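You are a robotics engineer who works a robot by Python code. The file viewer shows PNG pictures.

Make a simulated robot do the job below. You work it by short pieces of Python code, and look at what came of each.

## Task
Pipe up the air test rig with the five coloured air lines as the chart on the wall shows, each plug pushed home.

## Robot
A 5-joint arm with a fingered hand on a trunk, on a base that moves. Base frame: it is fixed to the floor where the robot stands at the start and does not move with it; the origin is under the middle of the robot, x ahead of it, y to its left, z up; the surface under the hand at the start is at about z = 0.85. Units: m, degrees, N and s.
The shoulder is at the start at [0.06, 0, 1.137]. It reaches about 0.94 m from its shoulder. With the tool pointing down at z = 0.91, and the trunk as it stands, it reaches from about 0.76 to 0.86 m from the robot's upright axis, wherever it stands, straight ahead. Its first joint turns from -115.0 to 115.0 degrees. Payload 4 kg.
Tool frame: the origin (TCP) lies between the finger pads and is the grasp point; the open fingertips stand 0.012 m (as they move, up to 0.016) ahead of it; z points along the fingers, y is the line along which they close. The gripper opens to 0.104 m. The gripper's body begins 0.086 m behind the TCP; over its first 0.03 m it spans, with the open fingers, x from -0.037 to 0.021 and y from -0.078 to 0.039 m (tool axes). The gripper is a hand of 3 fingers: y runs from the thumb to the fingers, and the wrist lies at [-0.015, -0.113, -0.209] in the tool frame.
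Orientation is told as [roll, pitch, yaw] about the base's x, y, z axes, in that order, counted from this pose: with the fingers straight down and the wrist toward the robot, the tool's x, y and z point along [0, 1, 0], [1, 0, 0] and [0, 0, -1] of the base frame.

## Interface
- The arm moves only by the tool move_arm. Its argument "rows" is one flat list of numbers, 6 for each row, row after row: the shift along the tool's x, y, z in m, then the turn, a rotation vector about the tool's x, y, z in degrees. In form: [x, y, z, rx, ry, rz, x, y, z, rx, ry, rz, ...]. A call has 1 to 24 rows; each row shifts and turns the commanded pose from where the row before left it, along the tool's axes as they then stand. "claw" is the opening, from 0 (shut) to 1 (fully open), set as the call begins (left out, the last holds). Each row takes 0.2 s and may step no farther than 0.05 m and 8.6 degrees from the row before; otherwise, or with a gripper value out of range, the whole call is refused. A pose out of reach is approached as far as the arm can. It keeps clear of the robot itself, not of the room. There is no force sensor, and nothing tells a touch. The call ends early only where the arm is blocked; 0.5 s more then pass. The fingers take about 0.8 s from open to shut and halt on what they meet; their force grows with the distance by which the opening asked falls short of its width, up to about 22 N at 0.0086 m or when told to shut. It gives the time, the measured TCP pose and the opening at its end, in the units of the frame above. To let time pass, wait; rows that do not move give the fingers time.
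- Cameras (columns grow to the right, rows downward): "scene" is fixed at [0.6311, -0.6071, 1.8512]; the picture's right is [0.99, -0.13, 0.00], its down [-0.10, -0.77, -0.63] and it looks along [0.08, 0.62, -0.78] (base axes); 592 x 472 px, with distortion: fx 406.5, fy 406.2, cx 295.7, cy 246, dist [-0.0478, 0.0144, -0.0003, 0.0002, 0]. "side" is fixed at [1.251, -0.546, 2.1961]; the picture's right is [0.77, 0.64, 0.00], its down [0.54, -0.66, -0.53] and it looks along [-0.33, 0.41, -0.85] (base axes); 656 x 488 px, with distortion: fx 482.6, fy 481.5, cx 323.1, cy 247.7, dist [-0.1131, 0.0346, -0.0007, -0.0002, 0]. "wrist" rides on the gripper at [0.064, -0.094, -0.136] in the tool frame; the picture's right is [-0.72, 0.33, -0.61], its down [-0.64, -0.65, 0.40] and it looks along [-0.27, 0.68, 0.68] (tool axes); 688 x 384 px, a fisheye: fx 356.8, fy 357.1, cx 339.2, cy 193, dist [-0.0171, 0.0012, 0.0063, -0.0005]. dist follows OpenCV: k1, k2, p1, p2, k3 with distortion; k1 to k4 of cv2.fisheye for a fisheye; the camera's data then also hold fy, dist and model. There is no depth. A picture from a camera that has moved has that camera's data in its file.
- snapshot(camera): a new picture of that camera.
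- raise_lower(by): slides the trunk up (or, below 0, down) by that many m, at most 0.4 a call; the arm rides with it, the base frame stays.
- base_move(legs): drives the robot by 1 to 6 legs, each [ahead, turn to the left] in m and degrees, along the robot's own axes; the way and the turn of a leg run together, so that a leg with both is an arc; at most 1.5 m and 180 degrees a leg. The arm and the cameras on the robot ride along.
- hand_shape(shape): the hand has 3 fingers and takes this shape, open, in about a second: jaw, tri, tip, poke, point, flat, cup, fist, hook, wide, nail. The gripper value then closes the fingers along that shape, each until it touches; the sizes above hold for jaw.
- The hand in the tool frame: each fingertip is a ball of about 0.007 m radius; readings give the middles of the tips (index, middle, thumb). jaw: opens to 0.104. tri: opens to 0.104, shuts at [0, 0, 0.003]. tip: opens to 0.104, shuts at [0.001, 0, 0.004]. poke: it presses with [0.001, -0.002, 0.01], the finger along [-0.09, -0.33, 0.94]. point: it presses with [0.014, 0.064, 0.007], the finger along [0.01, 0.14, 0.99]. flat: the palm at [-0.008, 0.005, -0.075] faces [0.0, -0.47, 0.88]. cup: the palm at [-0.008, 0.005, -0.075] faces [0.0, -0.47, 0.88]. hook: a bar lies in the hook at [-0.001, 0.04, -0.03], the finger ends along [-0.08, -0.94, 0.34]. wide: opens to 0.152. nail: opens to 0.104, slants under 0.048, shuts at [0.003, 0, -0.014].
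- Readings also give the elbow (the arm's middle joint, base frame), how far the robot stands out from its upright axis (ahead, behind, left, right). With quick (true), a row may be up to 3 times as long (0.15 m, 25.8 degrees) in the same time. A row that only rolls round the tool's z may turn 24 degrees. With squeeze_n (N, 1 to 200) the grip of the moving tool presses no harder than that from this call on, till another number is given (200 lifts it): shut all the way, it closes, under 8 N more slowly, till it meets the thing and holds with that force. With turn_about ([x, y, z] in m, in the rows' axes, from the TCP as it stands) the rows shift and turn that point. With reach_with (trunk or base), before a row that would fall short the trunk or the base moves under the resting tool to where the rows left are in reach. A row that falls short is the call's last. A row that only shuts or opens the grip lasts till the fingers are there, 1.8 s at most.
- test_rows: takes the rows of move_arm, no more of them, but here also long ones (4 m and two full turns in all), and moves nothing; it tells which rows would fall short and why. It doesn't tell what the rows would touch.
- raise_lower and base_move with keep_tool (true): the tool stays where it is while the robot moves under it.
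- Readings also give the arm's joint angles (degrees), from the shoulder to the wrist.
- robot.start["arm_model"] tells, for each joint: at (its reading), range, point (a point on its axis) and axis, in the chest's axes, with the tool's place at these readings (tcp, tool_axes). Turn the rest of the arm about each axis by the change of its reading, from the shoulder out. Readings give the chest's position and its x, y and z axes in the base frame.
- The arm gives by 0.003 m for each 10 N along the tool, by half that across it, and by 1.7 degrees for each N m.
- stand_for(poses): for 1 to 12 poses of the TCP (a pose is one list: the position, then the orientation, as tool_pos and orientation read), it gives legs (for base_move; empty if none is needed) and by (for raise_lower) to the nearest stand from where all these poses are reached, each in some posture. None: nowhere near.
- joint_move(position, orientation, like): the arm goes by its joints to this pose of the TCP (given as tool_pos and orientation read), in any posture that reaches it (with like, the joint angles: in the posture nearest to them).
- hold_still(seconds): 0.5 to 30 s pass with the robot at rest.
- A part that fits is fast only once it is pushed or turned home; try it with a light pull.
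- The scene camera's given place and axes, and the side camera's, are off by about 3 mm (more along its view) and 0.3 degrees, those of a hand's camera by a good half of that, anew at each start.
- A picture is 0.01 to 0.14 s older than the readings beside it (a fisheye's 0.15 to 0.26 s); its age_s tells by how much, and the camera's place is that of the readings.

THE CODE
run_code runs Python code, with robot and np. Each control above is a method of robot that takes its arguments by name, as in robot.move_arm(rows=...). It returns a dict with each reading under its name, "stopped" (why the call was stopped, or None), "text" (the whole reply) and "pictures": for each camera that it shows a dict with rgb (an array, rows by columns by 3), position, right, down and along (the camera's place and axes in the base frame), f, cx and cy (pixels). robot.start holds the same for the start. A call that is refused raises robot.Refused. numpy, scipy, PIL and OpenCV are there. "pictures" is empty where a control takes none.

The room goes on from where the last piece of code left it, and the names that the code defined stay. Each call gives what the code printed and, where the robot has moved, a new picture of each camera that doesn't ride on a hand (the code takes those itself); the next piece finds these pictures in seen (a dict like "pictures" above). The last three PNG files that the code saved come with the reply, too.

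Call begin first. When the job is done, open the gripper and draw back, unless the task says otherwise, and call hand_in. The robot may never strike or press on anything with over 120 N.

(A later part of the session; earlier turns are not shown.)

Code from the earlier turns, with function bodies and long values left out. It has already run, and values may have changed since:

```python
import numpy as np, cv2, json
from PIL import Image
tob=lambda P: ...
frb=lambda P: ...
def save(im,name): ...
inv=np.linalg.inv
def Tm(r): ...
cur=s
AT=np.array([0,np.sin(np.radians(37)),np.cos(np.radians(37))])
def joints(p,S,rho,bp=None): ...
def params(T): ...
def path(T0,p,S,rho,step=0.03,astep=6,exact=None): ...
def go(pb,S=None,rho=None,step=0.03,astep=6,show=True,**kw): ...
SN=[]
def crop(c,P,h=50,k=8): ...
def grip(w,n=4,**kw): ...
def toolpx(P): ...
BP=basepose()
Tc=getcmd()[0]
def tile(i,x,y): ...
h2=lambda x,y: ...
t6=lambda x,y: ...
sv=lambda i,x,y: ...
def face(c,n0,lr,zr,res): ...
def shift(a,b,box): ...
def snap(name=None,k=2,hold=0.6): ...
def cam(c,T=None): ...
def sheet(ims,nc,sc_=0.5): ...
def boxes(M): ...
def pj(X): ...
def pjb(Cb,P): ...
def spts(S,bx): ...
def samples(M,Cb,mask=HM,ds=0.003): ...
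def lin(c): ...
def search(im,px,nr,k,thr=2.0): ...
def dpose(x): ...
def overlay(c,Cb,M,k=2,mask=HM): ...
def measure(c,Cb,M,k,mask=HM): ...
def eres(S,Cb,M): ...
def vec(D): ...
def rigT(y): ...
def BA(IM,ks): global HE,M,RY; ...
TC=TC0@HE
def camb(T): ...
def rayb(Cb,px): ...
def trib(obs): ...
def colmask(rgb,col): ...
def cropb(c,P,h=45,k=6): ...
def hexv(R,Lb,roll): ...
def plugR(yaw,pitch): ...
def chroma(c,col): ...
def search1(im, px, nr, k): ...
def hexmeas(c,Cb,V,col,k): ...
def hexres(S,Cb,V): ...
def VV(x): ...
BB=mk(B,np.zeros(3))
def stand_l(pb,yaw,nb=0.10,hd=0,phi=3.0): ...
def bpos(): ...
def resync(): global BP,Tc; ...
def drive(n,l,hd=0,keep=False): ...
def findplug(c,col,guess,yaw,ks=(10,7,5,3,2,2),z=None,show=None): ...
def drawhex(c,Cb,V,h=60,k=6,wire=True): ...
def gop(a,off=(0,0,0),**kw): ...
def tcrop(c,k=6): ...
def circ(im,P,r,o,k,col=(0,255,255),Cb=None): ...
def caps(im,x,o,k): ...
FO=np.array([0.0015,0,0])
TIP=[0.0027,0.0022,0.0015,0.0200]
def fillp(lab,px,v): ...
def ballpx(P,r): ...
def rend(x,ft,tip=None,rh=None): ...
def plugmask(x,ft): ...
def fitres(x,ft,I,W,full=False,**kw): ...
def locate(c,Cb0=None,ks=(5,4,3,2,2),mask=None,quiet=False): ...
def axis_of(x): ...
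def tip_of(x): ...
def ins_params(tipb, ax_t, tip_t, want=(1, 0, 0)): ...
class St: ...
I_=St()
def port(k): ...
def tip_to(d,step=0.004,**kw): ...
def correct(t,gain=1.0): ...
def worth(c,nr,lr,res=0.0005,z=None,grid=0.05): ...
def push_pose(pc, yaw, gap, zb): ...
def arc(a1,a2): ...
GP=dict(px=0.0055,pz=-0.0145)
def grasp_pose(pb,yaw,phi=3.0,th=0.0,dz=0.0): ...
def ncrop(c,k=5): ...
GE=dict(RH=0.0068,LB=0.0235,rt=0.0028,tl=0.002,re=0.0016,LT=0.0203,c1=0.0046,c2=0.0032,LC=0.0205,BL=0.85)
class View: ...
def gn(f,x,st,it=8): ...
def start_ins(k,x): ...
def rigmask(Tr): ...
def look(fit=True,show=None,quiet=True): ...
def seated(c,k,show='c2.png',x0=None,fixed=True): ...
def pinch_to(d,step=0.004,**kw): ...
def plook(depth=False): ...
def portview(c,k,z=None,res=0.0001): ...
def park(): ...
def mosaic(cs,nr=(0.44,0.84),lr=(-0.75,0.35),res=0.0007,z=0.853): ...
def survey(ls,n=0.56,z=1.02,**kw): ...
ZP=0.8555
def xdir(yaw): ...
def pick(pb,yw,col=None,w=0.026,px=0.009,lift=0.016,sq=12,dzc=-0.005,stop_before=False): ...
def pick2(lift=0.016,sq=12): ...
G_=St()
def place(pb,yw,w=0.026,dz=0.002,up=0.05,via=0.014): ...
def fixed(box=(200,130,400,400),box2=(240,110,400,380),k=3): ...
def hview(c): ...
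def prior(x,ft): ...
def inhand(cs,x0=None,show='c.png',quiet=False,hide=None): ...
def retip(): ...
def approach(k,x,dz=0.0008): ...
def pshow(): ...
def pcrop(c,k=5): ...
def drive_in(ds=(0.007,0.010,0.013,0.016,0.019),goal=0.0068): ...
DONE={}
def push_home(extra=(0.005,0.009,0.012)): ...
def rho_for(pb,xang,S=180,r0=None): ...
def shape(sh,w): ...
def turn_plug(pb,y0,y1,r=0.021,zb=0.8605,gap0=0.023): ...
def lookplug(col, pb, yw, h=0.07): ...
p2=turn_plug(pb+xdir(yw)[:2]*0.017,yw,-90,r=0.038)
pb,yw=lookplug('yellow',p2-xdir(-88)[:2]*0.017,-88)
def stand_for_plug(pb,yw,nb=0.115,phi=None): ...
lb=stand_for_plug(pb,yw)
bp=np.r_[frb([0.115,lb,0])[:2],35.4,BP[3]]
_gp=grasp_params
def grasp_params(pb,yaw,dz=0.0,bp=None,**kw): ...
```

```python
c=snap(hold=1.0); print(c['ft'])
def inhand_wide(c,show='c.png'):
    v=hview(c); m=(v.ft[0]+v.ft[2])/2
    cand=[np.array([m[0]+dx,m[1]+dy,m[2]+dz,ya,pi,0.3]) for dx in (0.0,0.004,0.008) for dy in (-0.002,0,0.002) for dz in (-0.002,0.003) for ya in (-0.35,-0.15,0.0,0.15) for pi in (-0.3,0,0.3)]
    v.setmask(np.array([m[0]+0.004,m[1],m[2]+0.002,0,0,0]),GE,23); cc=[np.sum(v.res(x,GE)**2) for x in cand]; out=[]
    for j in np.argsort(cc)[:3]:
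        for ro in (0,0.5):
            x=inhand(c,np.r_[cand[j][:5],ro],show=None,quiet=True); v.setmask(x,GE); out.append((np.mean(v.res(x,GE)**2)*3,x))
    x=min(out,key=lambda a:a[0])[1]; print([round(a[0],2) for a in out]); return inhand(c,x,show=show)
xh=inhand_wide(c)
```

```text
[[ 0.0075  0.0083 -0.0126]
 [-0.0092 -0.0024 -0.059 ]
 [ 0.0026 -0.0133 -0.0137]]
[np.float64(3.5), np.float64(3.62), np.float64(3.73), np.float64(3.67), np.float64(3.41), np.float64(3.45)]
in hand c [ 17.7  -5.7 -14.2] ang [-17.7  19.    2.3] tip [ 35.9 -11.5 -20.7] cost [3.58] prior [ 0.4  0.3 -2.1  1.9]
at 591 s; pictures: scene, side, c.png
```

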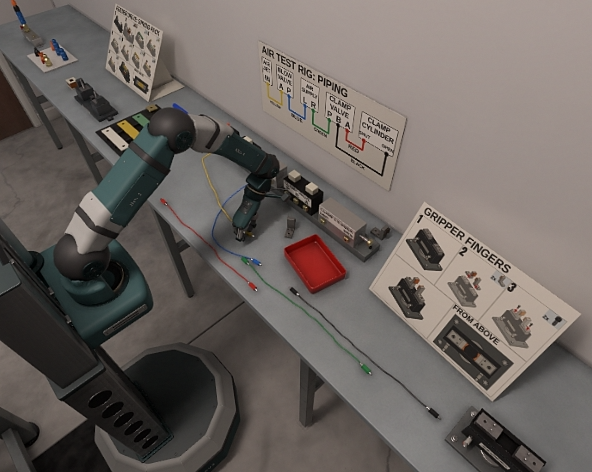

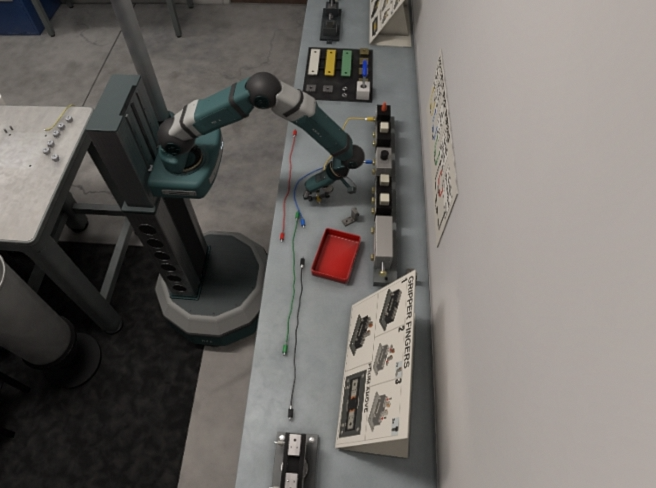

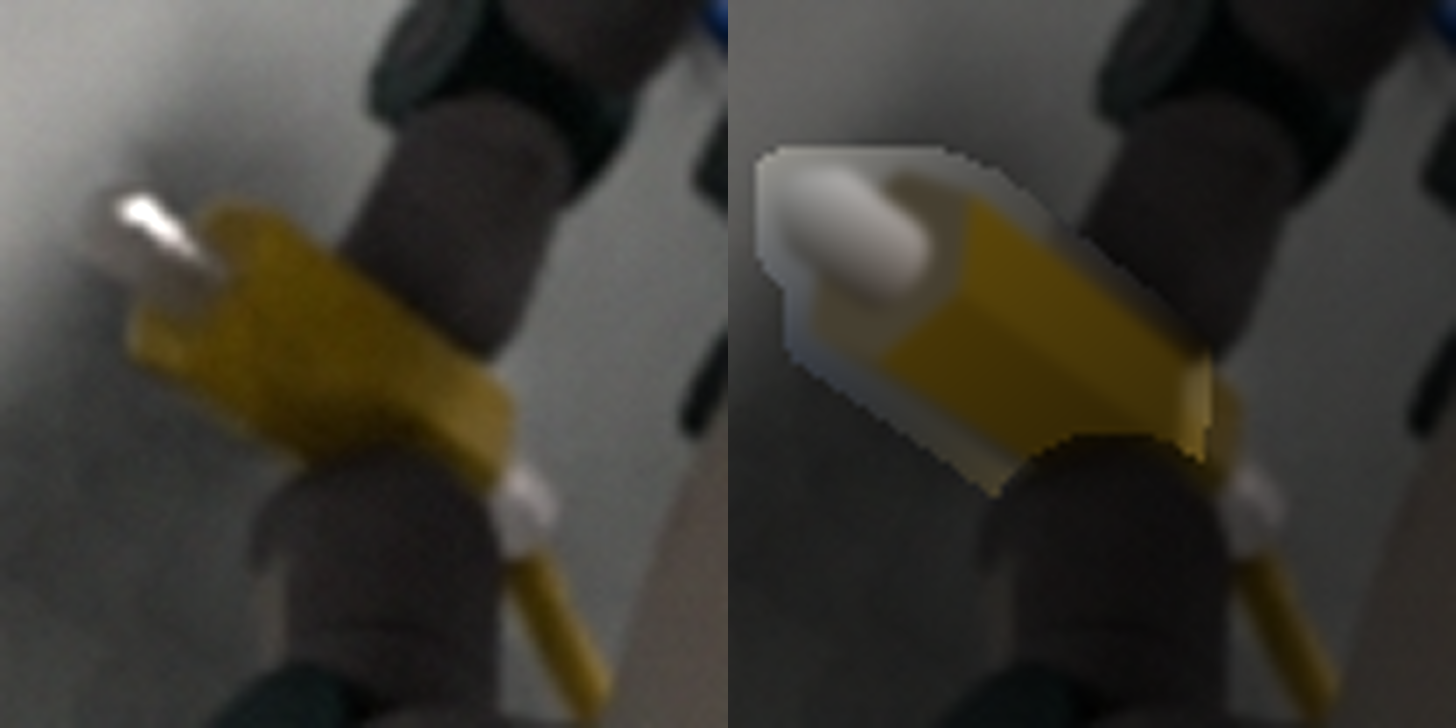

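```python
gop(G_.a,G_.off+[0,0,0.001],step=0.005,show=False); grip(0.026,squeeze_n=200); gop(G_.a,-xdir(G_.yw)*0.014+[0,0,0.026],step=0.01,show=False)
c=snap(); pb,yw=findplug(c,'yellow',G_.pb,G_.yw,show='c2.png')
def fit_table(c,pb,yw,show=None):
    Cb=BB@c['Tm']@TC; v=View(c,Cb,np.r_[pb,ZP]); T=BB@c['Tm']; ft=(T[:3,:3]@(c['ft']+FO).T).T+T[:3,3]; Rr=T[:3,:3]
    v.back=[np.vstack([v.ball(ft[0],0.0072),v.ball(ft[0]+Rr@[0.001,0.009,-0.006],0.007)])]
    v.front=[np.vstack([v.ball(ft[2],0.0092),v.ball(ft[2]+Rr@[0,-0.014,-0.006],0.0095)]),np.array([(396,220),(378,242),(367,262),(357,298),(353,330),(430,330),(430,220)],float)]
    y=np.r_[pb,np.radians(yw)]; un=lambda y:np.array([y[0],y[1],ZP,y[2],0,0])
    for it in range(3):
        v.setmask(un(y),GE); y,cost,H=gn(lambda y:v.res(un(y),GE),y,np.array([2e-4,2e-4,.012]))
    if show: save(v.show(un(y),GE),show)
    return y[:2],np.degrees(y[2]),(inv(T)@np.r_[y[:2],ZP,1])[:3]
print(fit_table(c,pb,yw,'c.png'))
for c in G_.pics[:2]: print(fit_table(c,G_.pb,G_.yw), tob(c['Tm'][:3,3]-G_.a[0]))
```

```text
open 0.0269 [[0.0019, 0.0197, -0.0132], [-0.0098, -0.0035, -0.0481], [0.002, -0.0207, -0.015]]
plug yellow [ 0.6144 -0.1573] -81.7 res 0.24 78
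(array([ 0.6147, -0.1577]), np.float64(-81.06634324278681), array([ 0.031 , -0.0001,  0.0139]))
(array([ 0.6115, -0.1568]), np.float64(-82.0325758134503), array([ 0.0122,  0.0006, -0.0004])) [0.0002 0.0014 0.011 ]
(array([ 0.6112, -0.1565]), np.float64(-82.10595649493888), array([ 0.0108,  0.0008, -0.013 ])) [ 0.0001  0.0017 -0.0018]
at 595 s; pictures: scene, side, c2.png, c.png
```

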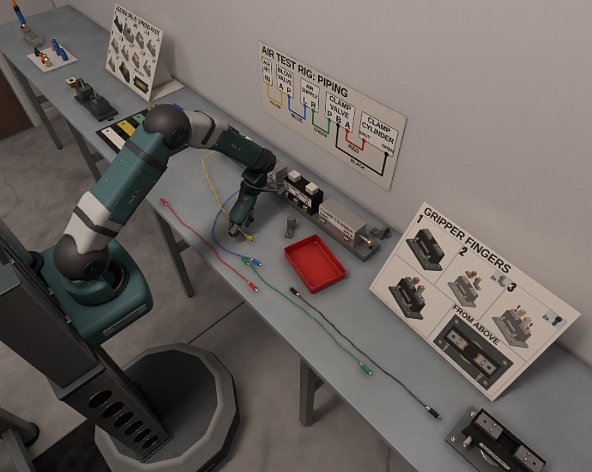

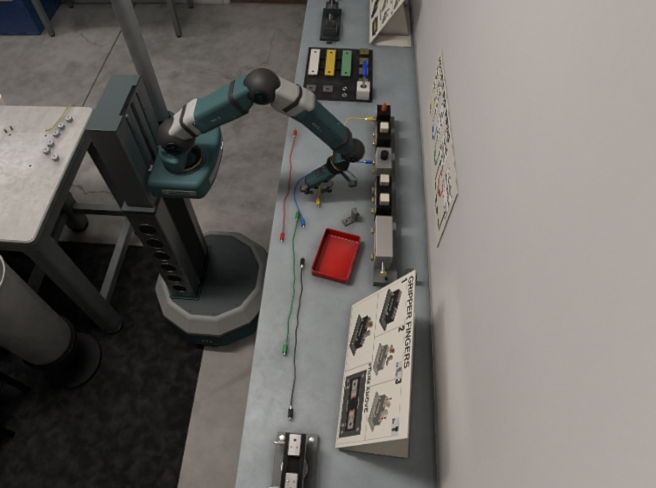

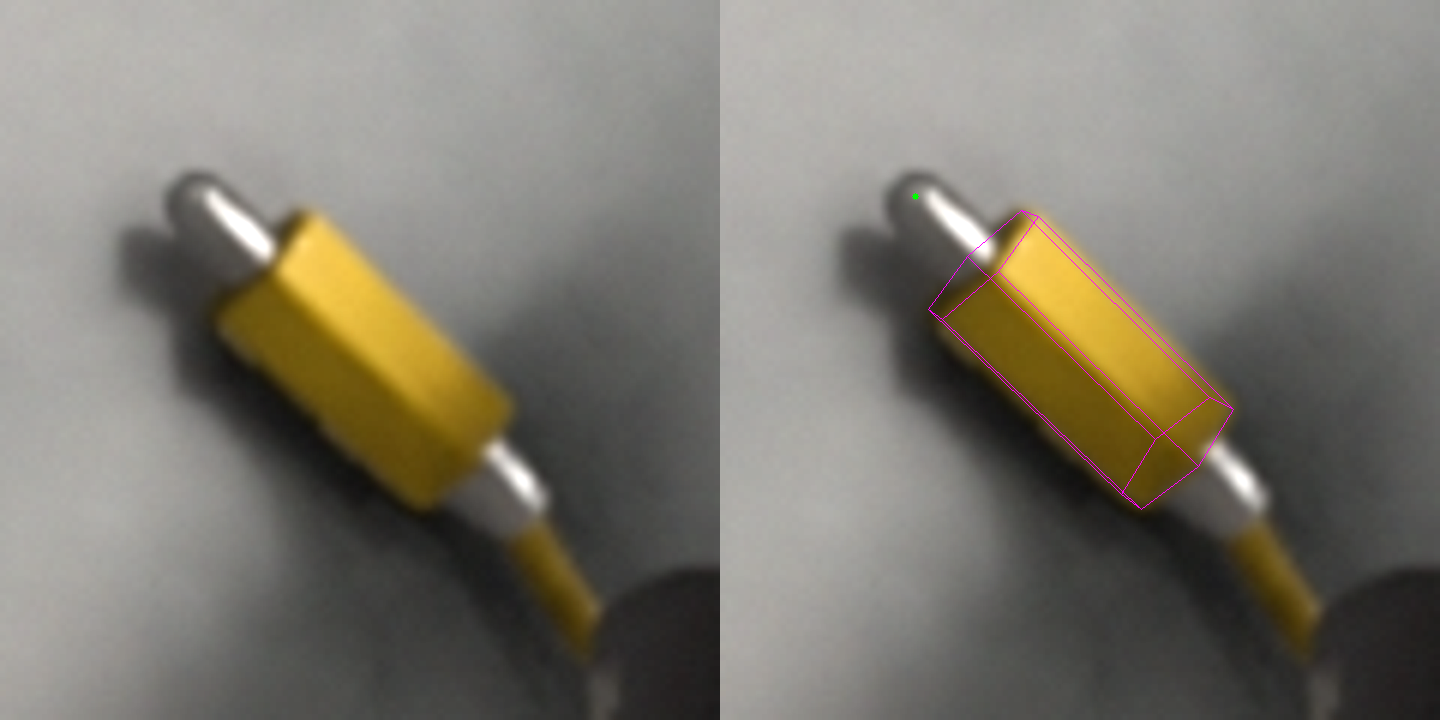

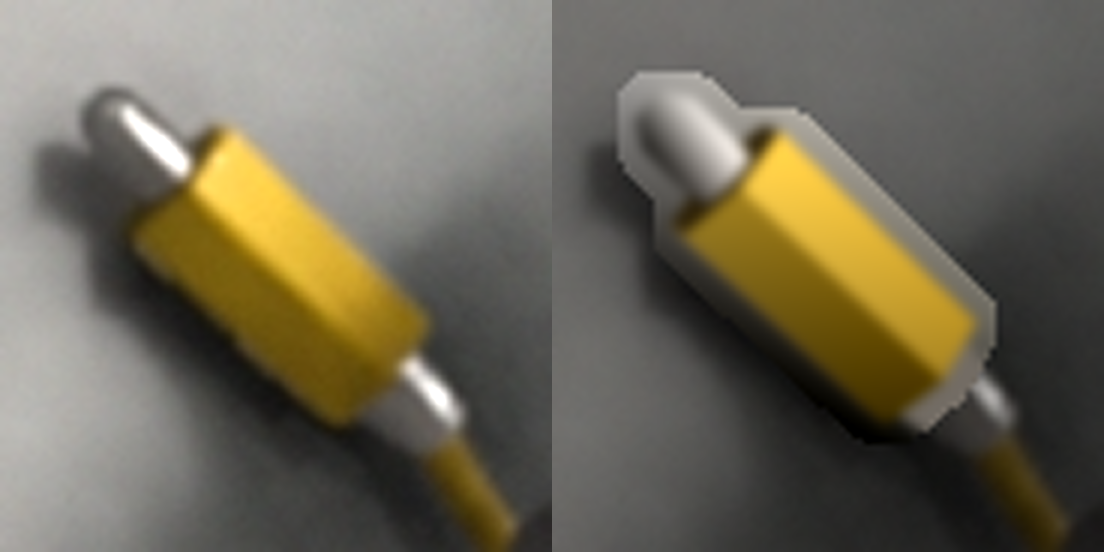

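```python
GE.update(LT=0.0220,rt=0.0030,tl=0.0025,re=0.0014); TIP[3]=0.0202
def pick(pb,yw,col=None,w=0.026,px=0.006,lift=0.016,sq=12,dzc=-0.005,stop_before=False,near=False):
    GP['px']=px; a,phi=grasp_params(pb,yw); print('phi',round(phi,1),'joints',joints(*a)[0].round(0))
    if not near:
        p,S,rho=params(Tc); p=tob(p); zt=max(p[2],0.95)
        if p[2]<0.95: go([p[0],p[1],zt],S,rho,show=False)
        h=tob(a[0]); go([h[0],h[1],min(zt,0.97)],a[1],a[2],show=False,claw=w/0.104,squeeze_n=200)
        if col:
            gop(a,-xdir(yw)*0.014+[0,0,0.024],show=False); c=snap(); pb,yw=findplug(c,col,pb,yw); pb,yw,_=fit_table(c,pb,yw,'c2.png'); a,phi=grasp_params(pb,yw); print('phi',round(phi,1))
    gop(a,[0,0,0.022],show=False); gop(a,[0,0,0.009],step=0.006,show=False); c=snap(); off=tob(Tc[:3,3]-c['Tm'][:3,3]); off[2]=np.clip(off[2],-0.002,0.001)*0.5
    if col:
        p2,y2,pt=fit_table(c,pb,yw); e=p2-pb; print('near fit',(e*1e3).round(1),round(y2-yw,1),'off',(off*1e3).round(1))
        if np.linalg.norm(e)<0.004: off[:2]+=e*0.8
    G_.a=a; G_.off=off; G_.pb=pb; G_.yw=yw; G_.pics=[c]; G_.dzc=dzc; G_.col=col
    if not stop_before: pick2(lift,sq)
def pick2(lift=0.016,sq=12):
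    a,off=G_.a,G_.off
    gop(a,off+[0,0,G_.dzc],step=0.004,show=False); c=snap(); G_.pics.append(c); print('ball z',(BB@c['Tm']@np.c_[c['ft'],np.ones(3)].T)[2,[0,2]])
    if G_.col: print('plug in tool',(fit_table(c,G_.pb,G_.yw)[2]*1e3).round(1))
    grip(0.0,n=5,squeeze_n=5)
    gop(a,off+[0,0,lift],step=0.008,show=False); grip(0.0,n=3,squeeze_n=sq); G_.pics.append(snap())
    save(sheet([ncrop(c) for c in G_.pics],3,1.0),'c.png')
def ncrop(c,k=5): return np.clip(np.array(Image.fromarray(c['rgb']).crop((275,190,395,310)).resize((120*k,120*k),Image.BICUBIC))*1.6,0,255).astype(np.uint8)
pb,yw,_=fit_table(SN[-1],pb,yw)
pick(pb,yw,'yellow',near=True,px=0.0055); xh=inhand(G_.pics[-1],show='c2.png')
```

```text
phi -6.2 joints [ -1.  54.  87.  76. 170.]
near fit [1.1 0.4] 1.0 off [-2.4 -2.8 -0.2]
ball z [0.8583 0.859 ]
plug in tool [  5.9  -0.5 -11.8]
open 0.0116 [[0.0026, 0.011, -0.0153], [-0.0068, -0.0046, -0.0514], [0.0018, -0.0129, -0.0162]]
open 0.0079 [[0.0027, 0.0102, -0.0141], [-0.0083, -0.0013, -0.0579], [0.0023, -0.0135, -0.0152]]
in hand c [  6.8  -1.3 -11.4] ang [ 2.2 -0.5 -4.3] tip [ 27.   -0.5 -11.2] cost [2.99, 3.08, 3.03] prior [0.1 0.3 0.3 0.2]
at 603 s; pictures: scene, side, c.png, c2.png
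```

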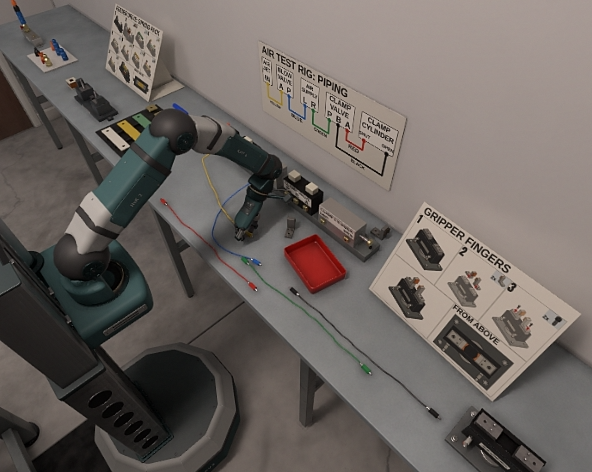

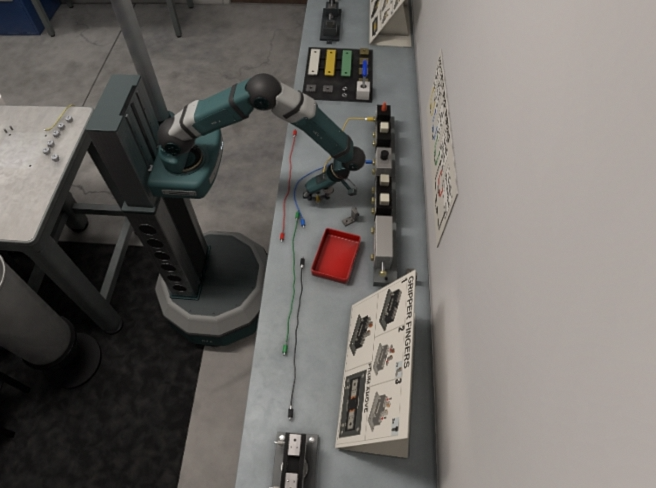

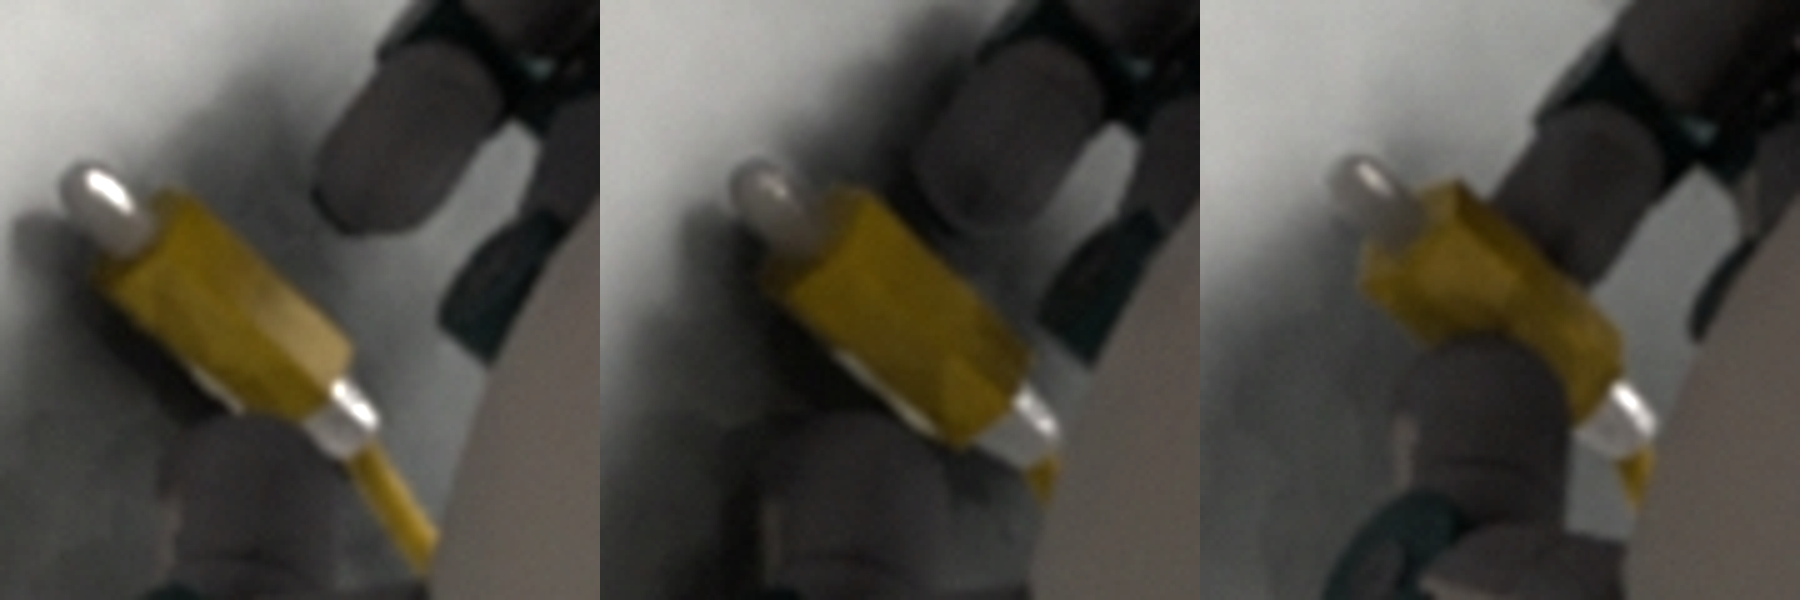

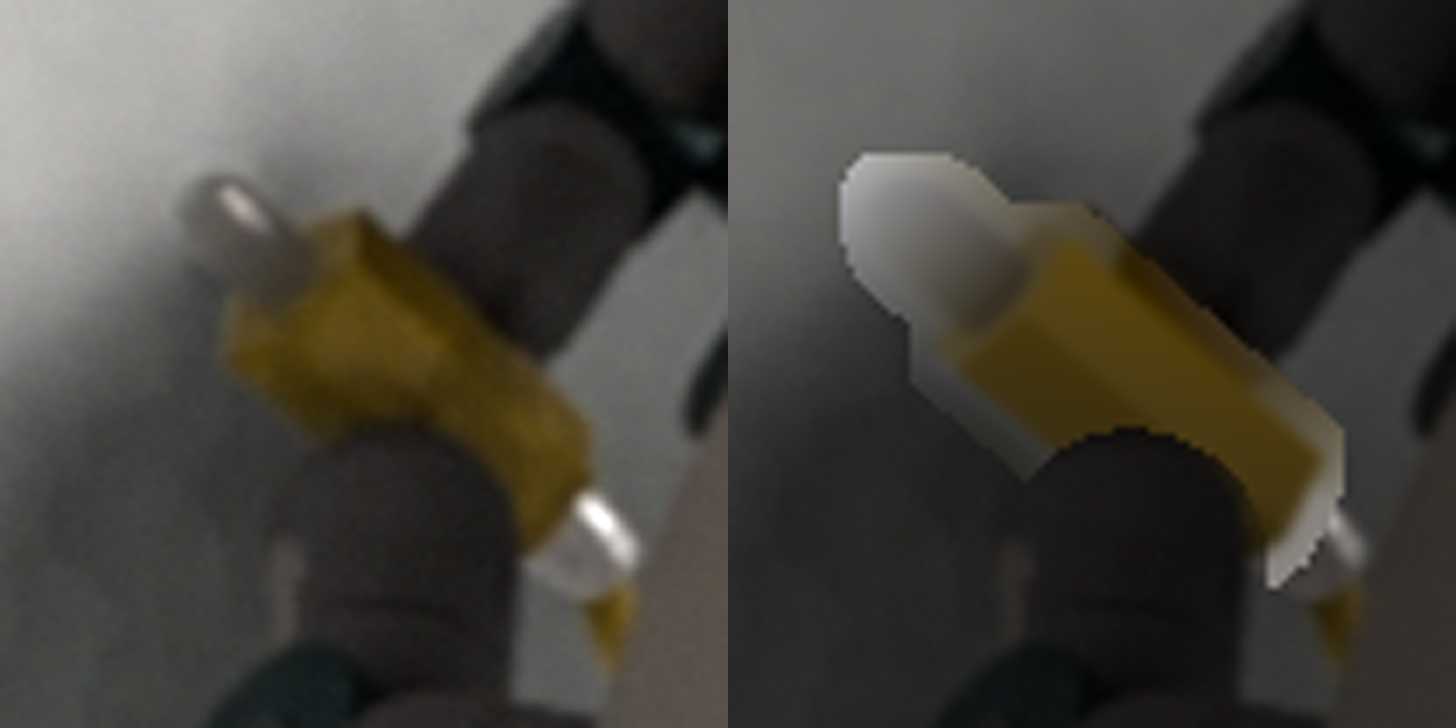

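```python
def carry(pts,S=None):
    for p,xa,S_ in pts: go(p,S_,rho_for(p,xa,S_,params(Tc)[2]),step=0.015,astep=4,show=False)
carry([([0.63,-0.14,0.90],-60,200),([0.67,-0.04,0.925],-20,183),([0.70,0.08,0.915],0,182),([0.72,0.135,0.897],0,182)])
c=snap('w.png',hold=1.0); print(cur['opening'],c['ft']); xh=inhand_wide(c)
```

```text
0.0075 [[ 0.0039  0.0095 -0.0133]
 [-0.0083 -0.0013 -0.0579]
 [ 0.0041 -0.0132 -0.0152]]
[np.float64(2.55), np.float64(2.56), np.float64(2.55), np.float64(2.55), np.float64(2.55), np.float64(2.53)]
in hand c [  7.8  -1.4 -12.5] ang [-0.1  6.5 21.9] tip [ 27.9  -1.4 -14.8] cost [2.56] prior [ 0.7  0.  -0.   0.8]
at 613 s; pictures: scene, side, w.png, c.png
```

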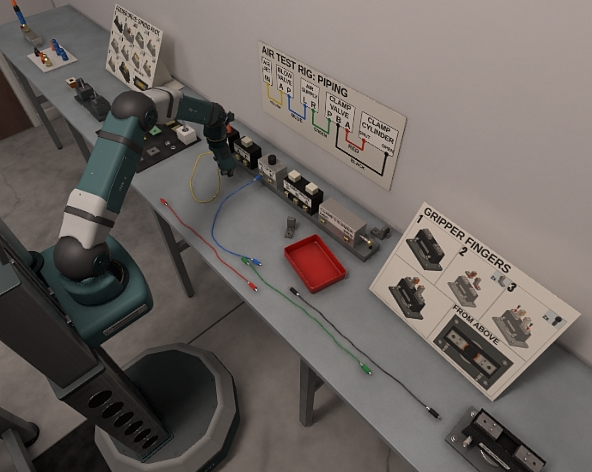

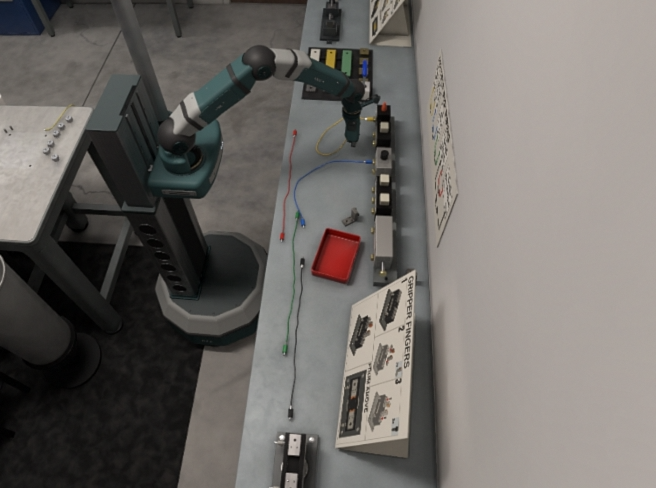

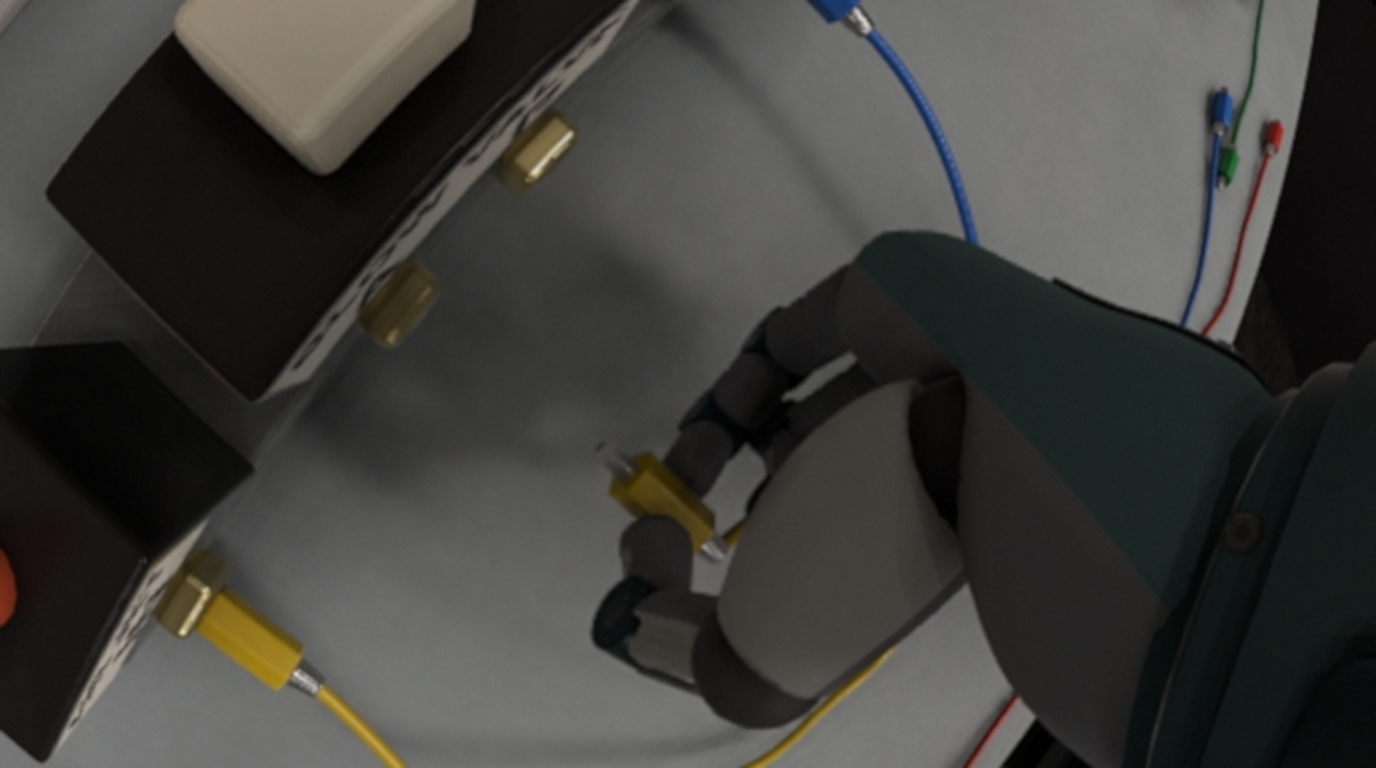

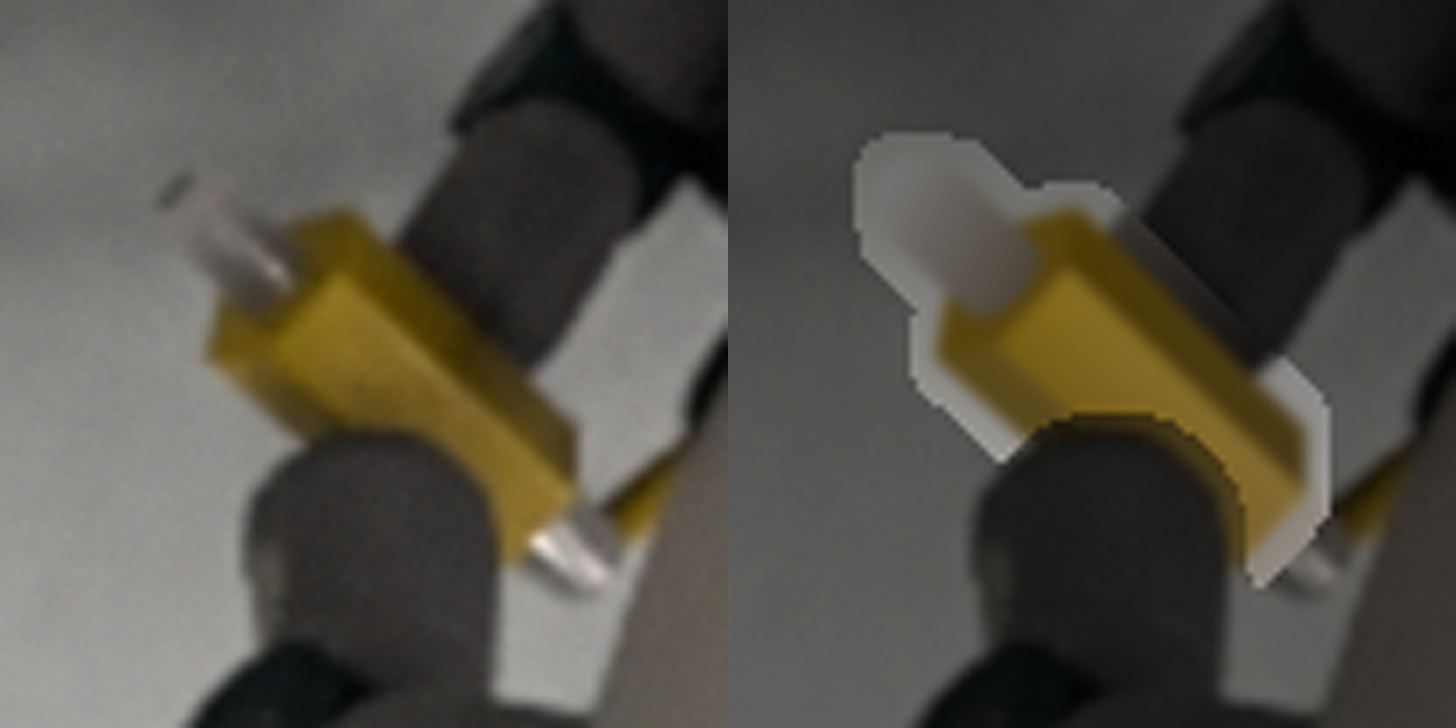

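```python
def blend(ax):
    ax=ax.copy(); s_=ax@AT
    if s_<0: ax=ax-AT*max(s_*0.35,-0.04)
    return ax/np.linalg.norm(ax)
def approach(k,x,dz=0.0008):
    start_ins(k,x); I_.ax=blend(I_.ax); I_.dz=dz; I_.off[2]=dz
    a=ins_params(port(k)+[0.016,0,0],I_.ax,I_.tip); print('end joints',joints(*a),a[1:])
    tip_to(-0.037,0.008); tip_to(-0.026); t=look(quiet=False)
    c=I_.pics[-1]; tr=c['Tr'][:3,:3]@I_.tip+c['Tr'][:3,3]-port(k); correct(tr); I_.ax=blend(axis_of(I_.x)); retip()
    tip_to(-0.015); t=look(); correct(t,0.7)
    for i in range(4):
        tip_to(-0.0065); t=look(show='c2.png')
        if abs(t[1])<0.0009 and abs(t[2]-I_.dz)<0.001: correct(t*[0,1,1]+[I_.d,0,0],0.6); return True
        correct(t,0.8); tip_to(-0.017)
    return False
ok=approach('bA',xh); print(ok)
if ok:
    tip_to(0.001,0.003); look(); tip_to(0.004,0.002); look()
pshow()
```

```text
end joints (array([-23.2891,  65.028 ,  50.718 ,  67.9615, 108.9914]), np.float64(0.6589570815204765)) (np.float64(183.7074878577146), np.float64(108.99136493712051))
loc n 171 med 0.19 vs reading [ 1.2062  0.7442 -1.1363] [ 0.07  0.1  -0.11]
in hand c [  7.8  -1.4 -12.5] ang [-0.1  6.5 21.9] tip [ 27.9  -1.4 -14.8] cost [2.47] prior [ 0.7  0.  -0.   0.8]
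cmd d -26.0 tip-port [-26.4   1.1   0.8] rigid [-26.4   1.1   0.8] yaw,pitch [-0.3  1.4] in hand [ 27.9  -1.4 -14.8] open 0.0075 ft [  3.9   9.5 -13.3   4.1 -13.2 -15.2]
cmd d -15.0 tip-port [-15.1  -0.2   0.6] rigid [-14.8  -0.1   1. ] yaw,pitch [-0.7  0.5] in hand [ 27.7  -1.1 -14.5] open 0.0075 ft [  3.9   9.5 -13.3   4.1 -13.2 -15.2]
cmd d -6.5 tip-port [-6.  -0.4  2.2] rigid [-5.8 -0.3  2.3] yaw,pitch [-0.9  0.9] in hand [ 27.7  -1.2 -14.7] open 0.0075 ft [  3.9   9.5 -13.3   4.1 -13.2 -15.2]
cmd d -6.5 tip-port [-5.8  0.4  0.2] rigid [-5.8  0.4  0.1] yaw,pitch [-0.6  1.2] in hand [ 27.8  -1.4 -14.8] open 0.0075 ft [  3.9   9.5 -13.3   4.1 -13.2 -15.2]
True
cmd d 1.0 tip-port [ 1.3 -0.4  0.4] rigid [ 1.5 -1.4  0.4] yaw,pitch [1.8 1.3] in hand [ 27.7  -2.3 -14.1] open 0.0075 ft [  3.9   9.5 -13.3   2.5 -13.2 -13.9]
cmd d 4.0 tip-port [ 2.1 -0.5  0.7] rigid [ 2.9 -1.1  0. ] yaw,pitch [0.6 3. ] in hand [ 27.1  -2.3 -14.9] open 0.0075 ft [  3.9   9.5 -13.3   2.5 -13.2 -13.9]
at 624 s; pictures: scene, side, c2.png, c.png
```

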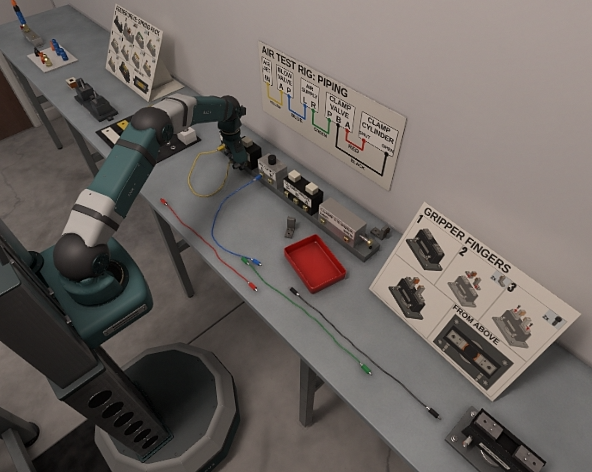

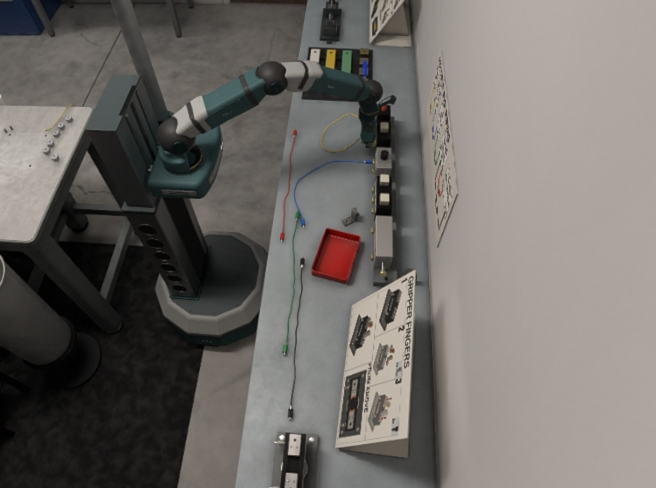

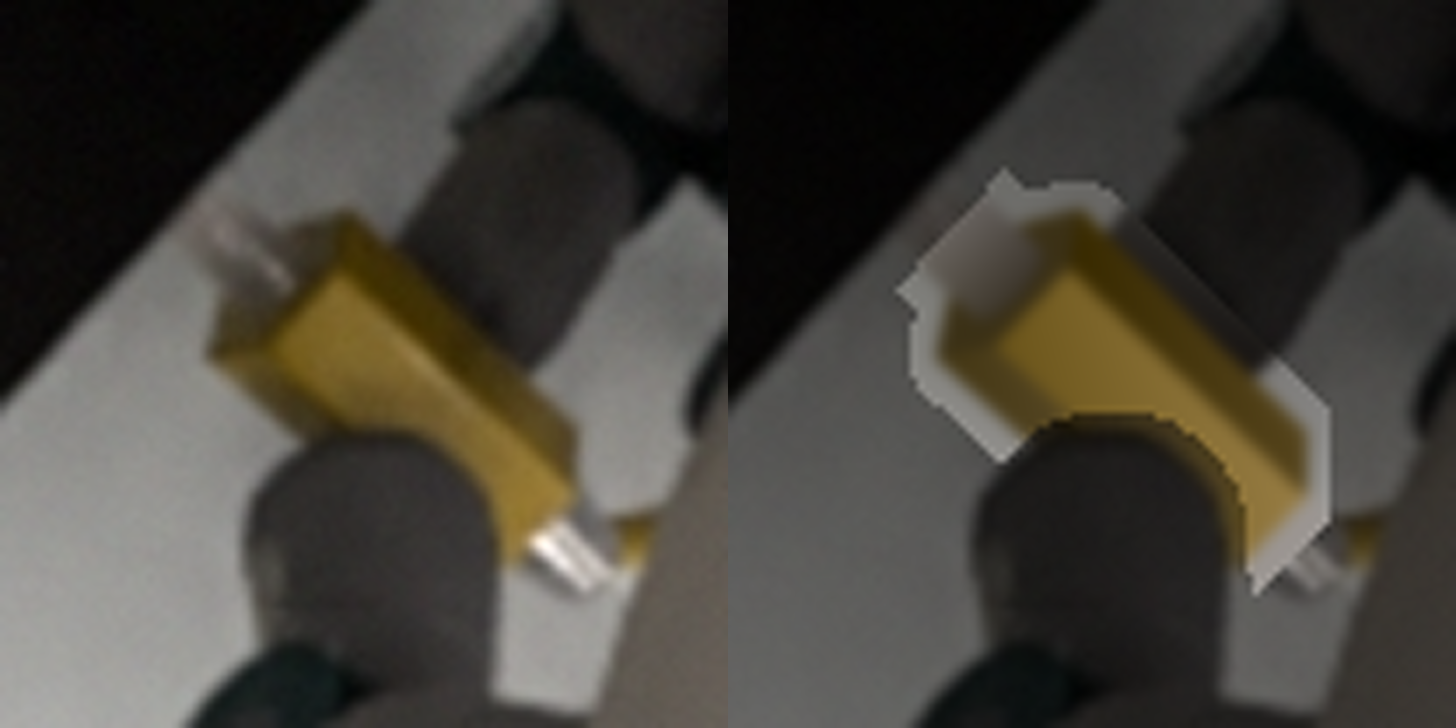

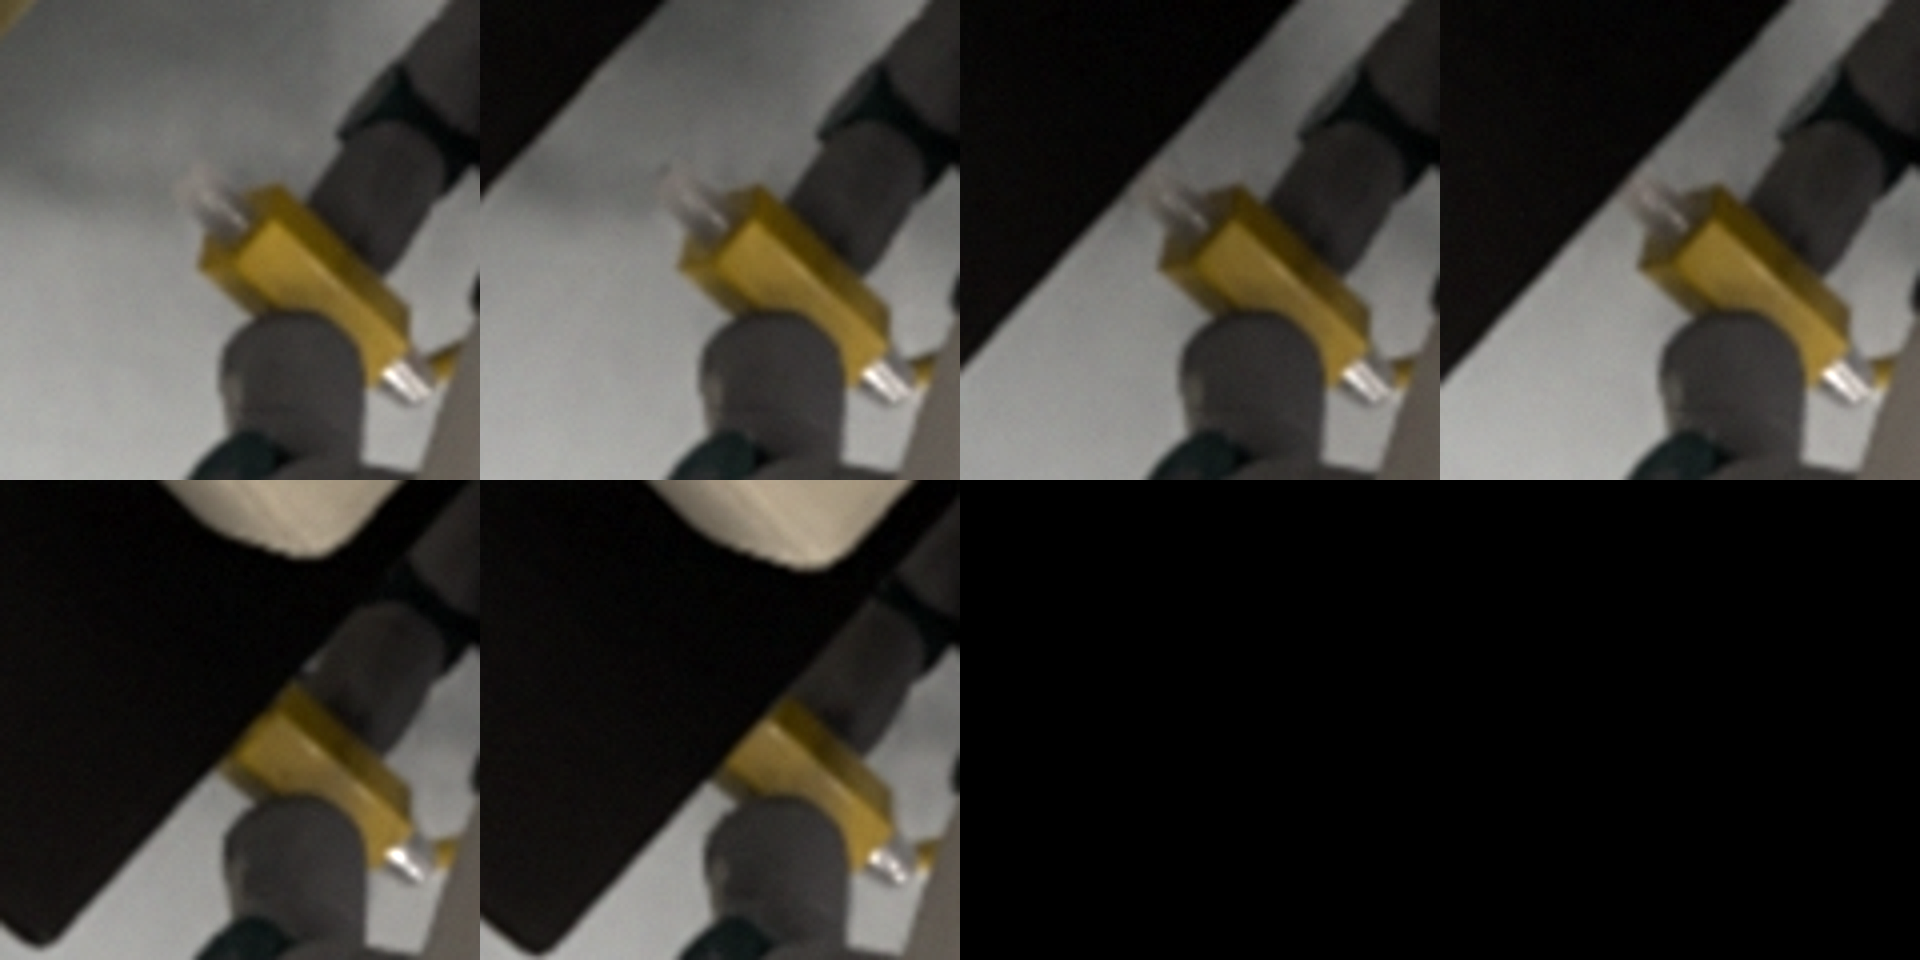

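```python
I_.pics=[]; I_.off+=[0,0.0004,0.0008]; t=drive_in((0.008,0.0115,0.0145,0.017),goal=0.006); pshow()
```

```text
cmd d 8.0 tip-port [3.7 0.2 0.1] rigid [ 5.9 -0.4  0.9] yaw,pitch [2.  1.3] in hand [ 25.7  -1.4 -13.6] open 0.0071 ft [  3.4  10.3 -14.2   2.2 -12.  -15. ]
cmd d 11.5 tip-port [ 4.4  0.1 -1.6] rigid [ 7.5 -0.5  0.7] yaw,pitch [ 1.7 -1.6] in hand [ 25.   -0.6 -12.3] open 0.0071 ft [  3.4  10.3 -14.2   0.9 -11.8 -15.6]
cmd d 14.5 tip-port [ 7.2 -0.  -0.2] rigid [10.2 -0.3  1.8] yaw,pitch [ 0.4 -1.4] in hand [ 25.   -0.4 -12.7] open 0.007 ft [  3.4  10.3 -14.2   3.2 -12.  -14.5]
at 628 s; pictures: scene, side, c.png
```

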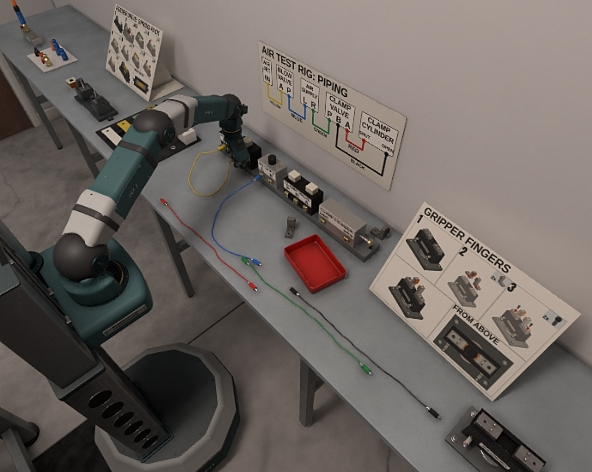

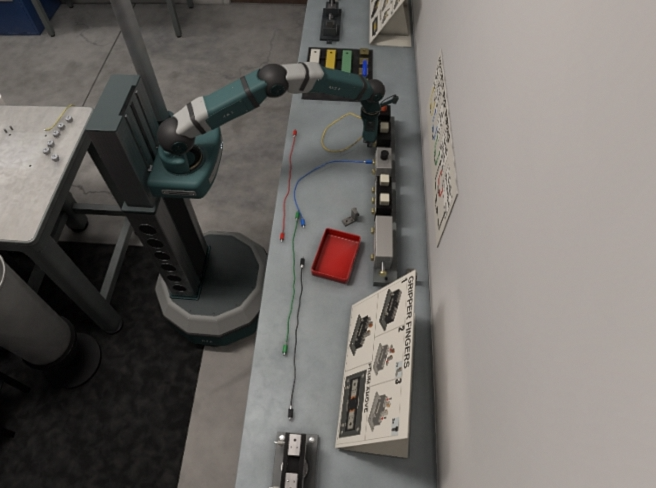

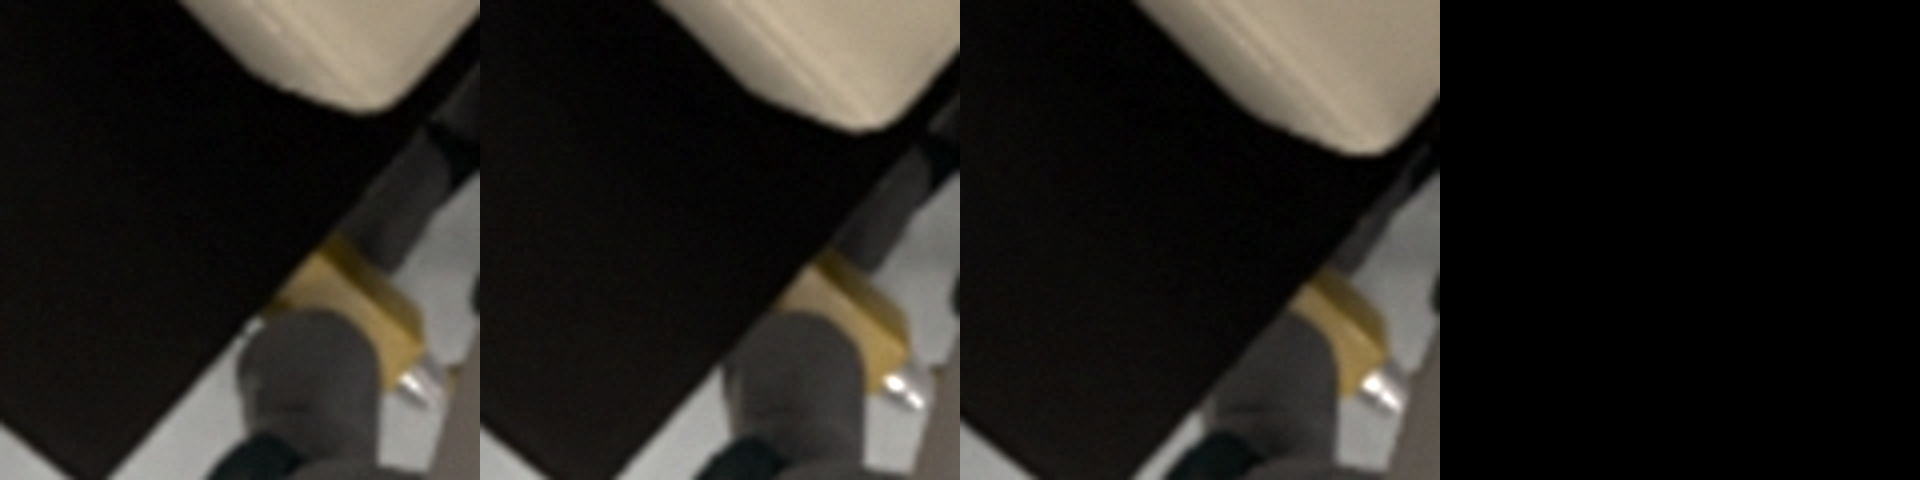

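```python
def push_home(extra=(0.0045,0.008)):
    k=I_.k; I_.pics=[]
    tip_to(I_.d-0.004,0.003); grip(0.021,n=3)
    d0=-0.0243-0.0075
    pinch_to(d0+0.004); I_.ax=np.array([0.992,0,0.125]); I_.ax/=np.linalg.norm(I_.ax)
    pinch_to(d0-0.005); t=plook(True); I_.off[1:]-=(t[1:]-[0,0.0005])*0.7; I_.off[0]-=(t[0]-I_.d)*0.3; pinch_to(d0); t=plook()
    grip(0.0,n=5,squeeze_n=15)
    for dd in extra:
        pinch_to(d0+dd,0.002); t=plook(True)
    pinch_to(d0+0.002,0.003); grip(0.022,n=3); pinch_to(d0-0.004,0.003)
    c=snap(); locate(c,quiet=True); seated(c,k,show=None); DONE[k]=c; I_.pics.append(c)
    p,S,rho=params(Tc); go(tob(p)+[-0.004,0.0,0.025],S,rho,step=0.01,show=False); c2=snap(); locate(c2,quiet=True); seated(c2,k,show=None)
    save(np.hstack([portview(c,k),portview(c2,k)]),'c2.png'); pshow()
    go(tob(p)+[-0.025,0.0,0.08],S,rho,show=False)
push_home()
cs=survey([0.08,-0.08,-0.22],n=0.56,lr=(-0.40,0.30),res=0.0005)
```

```text
open 0.0221 [[0.0028, 0.0181, -0.0144], [-0.0079, -0.0041, -0.0466], [0.0033, -0.0184, -0.0147]]
cmd -36.8 pinch-port [-37.2   0.7   1. ] open 0.0218 ft [  2.8  18.1 -14.4   3.3 -18.4 -14.7]
bA depth [ 6.6 -0.2  0.1] [-2.3 -2.1 -2.3] [np.float64(6.6), np.float64(6.7), np.float64(6.6), np.float64(6.6)]
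cmd -31.8 pinch-port [-31.2  -0.2   0.3] open 0.0218 ft [  2.8  18.1 -14.4   3.3 -18.4 -14.7]
open 0.0005 [[0.0042, 0.0058, -0.0139], [-0.0074, -0.0033, -0.0572], [0.0026, -0.0104, -0.016]]
cmd -27.3 pinch-port [-30.2  -1.3  -0.1] open 0.0 ft [  4.1   5.6 -13.3   2.1  -9.8 -15.7]
bA depth [6.9 0.2 0. ] [-0.1 -1.7 -3.7] [np.float64(6.9), np.float64(6.9), np.float64(6.9), np.float64(7.0)]
cmd -23.8 pinch-port [-29.3  -1.7   0.2] open 0.0 ft [  4.1   5.6 -13.3   2.1  -9.8 -15.7]
bA depth [ 7.6  0.2 -0.1] [ 0.6 -0.7 -4.6] [np.float64(7.5), np.float64(7.5), np.float64(7.6), np.float64(7.6)]
open 0.0228 [[0.0024, 0.0175, -0.0141], [-0.009, -0.0051, -0.0481], [0.0016, -0.0189, -0.0156]]
bA depth [7.7 0.  0. ] [-0.9 -0.6 -4.4] [np.float64(7.7), np.float64(7.7), np.float64(7.7), np.float64(7.8)]
bA depth [ 6.9 -0.2  0. ] [-2.  -1.9 -3.1] [np.float64(6.9), np.float64(6.8), np.float64(6.9), np.float64(6.8)]
at 653 s; pictures: scene, side, c2.png, c.png, m.png
```

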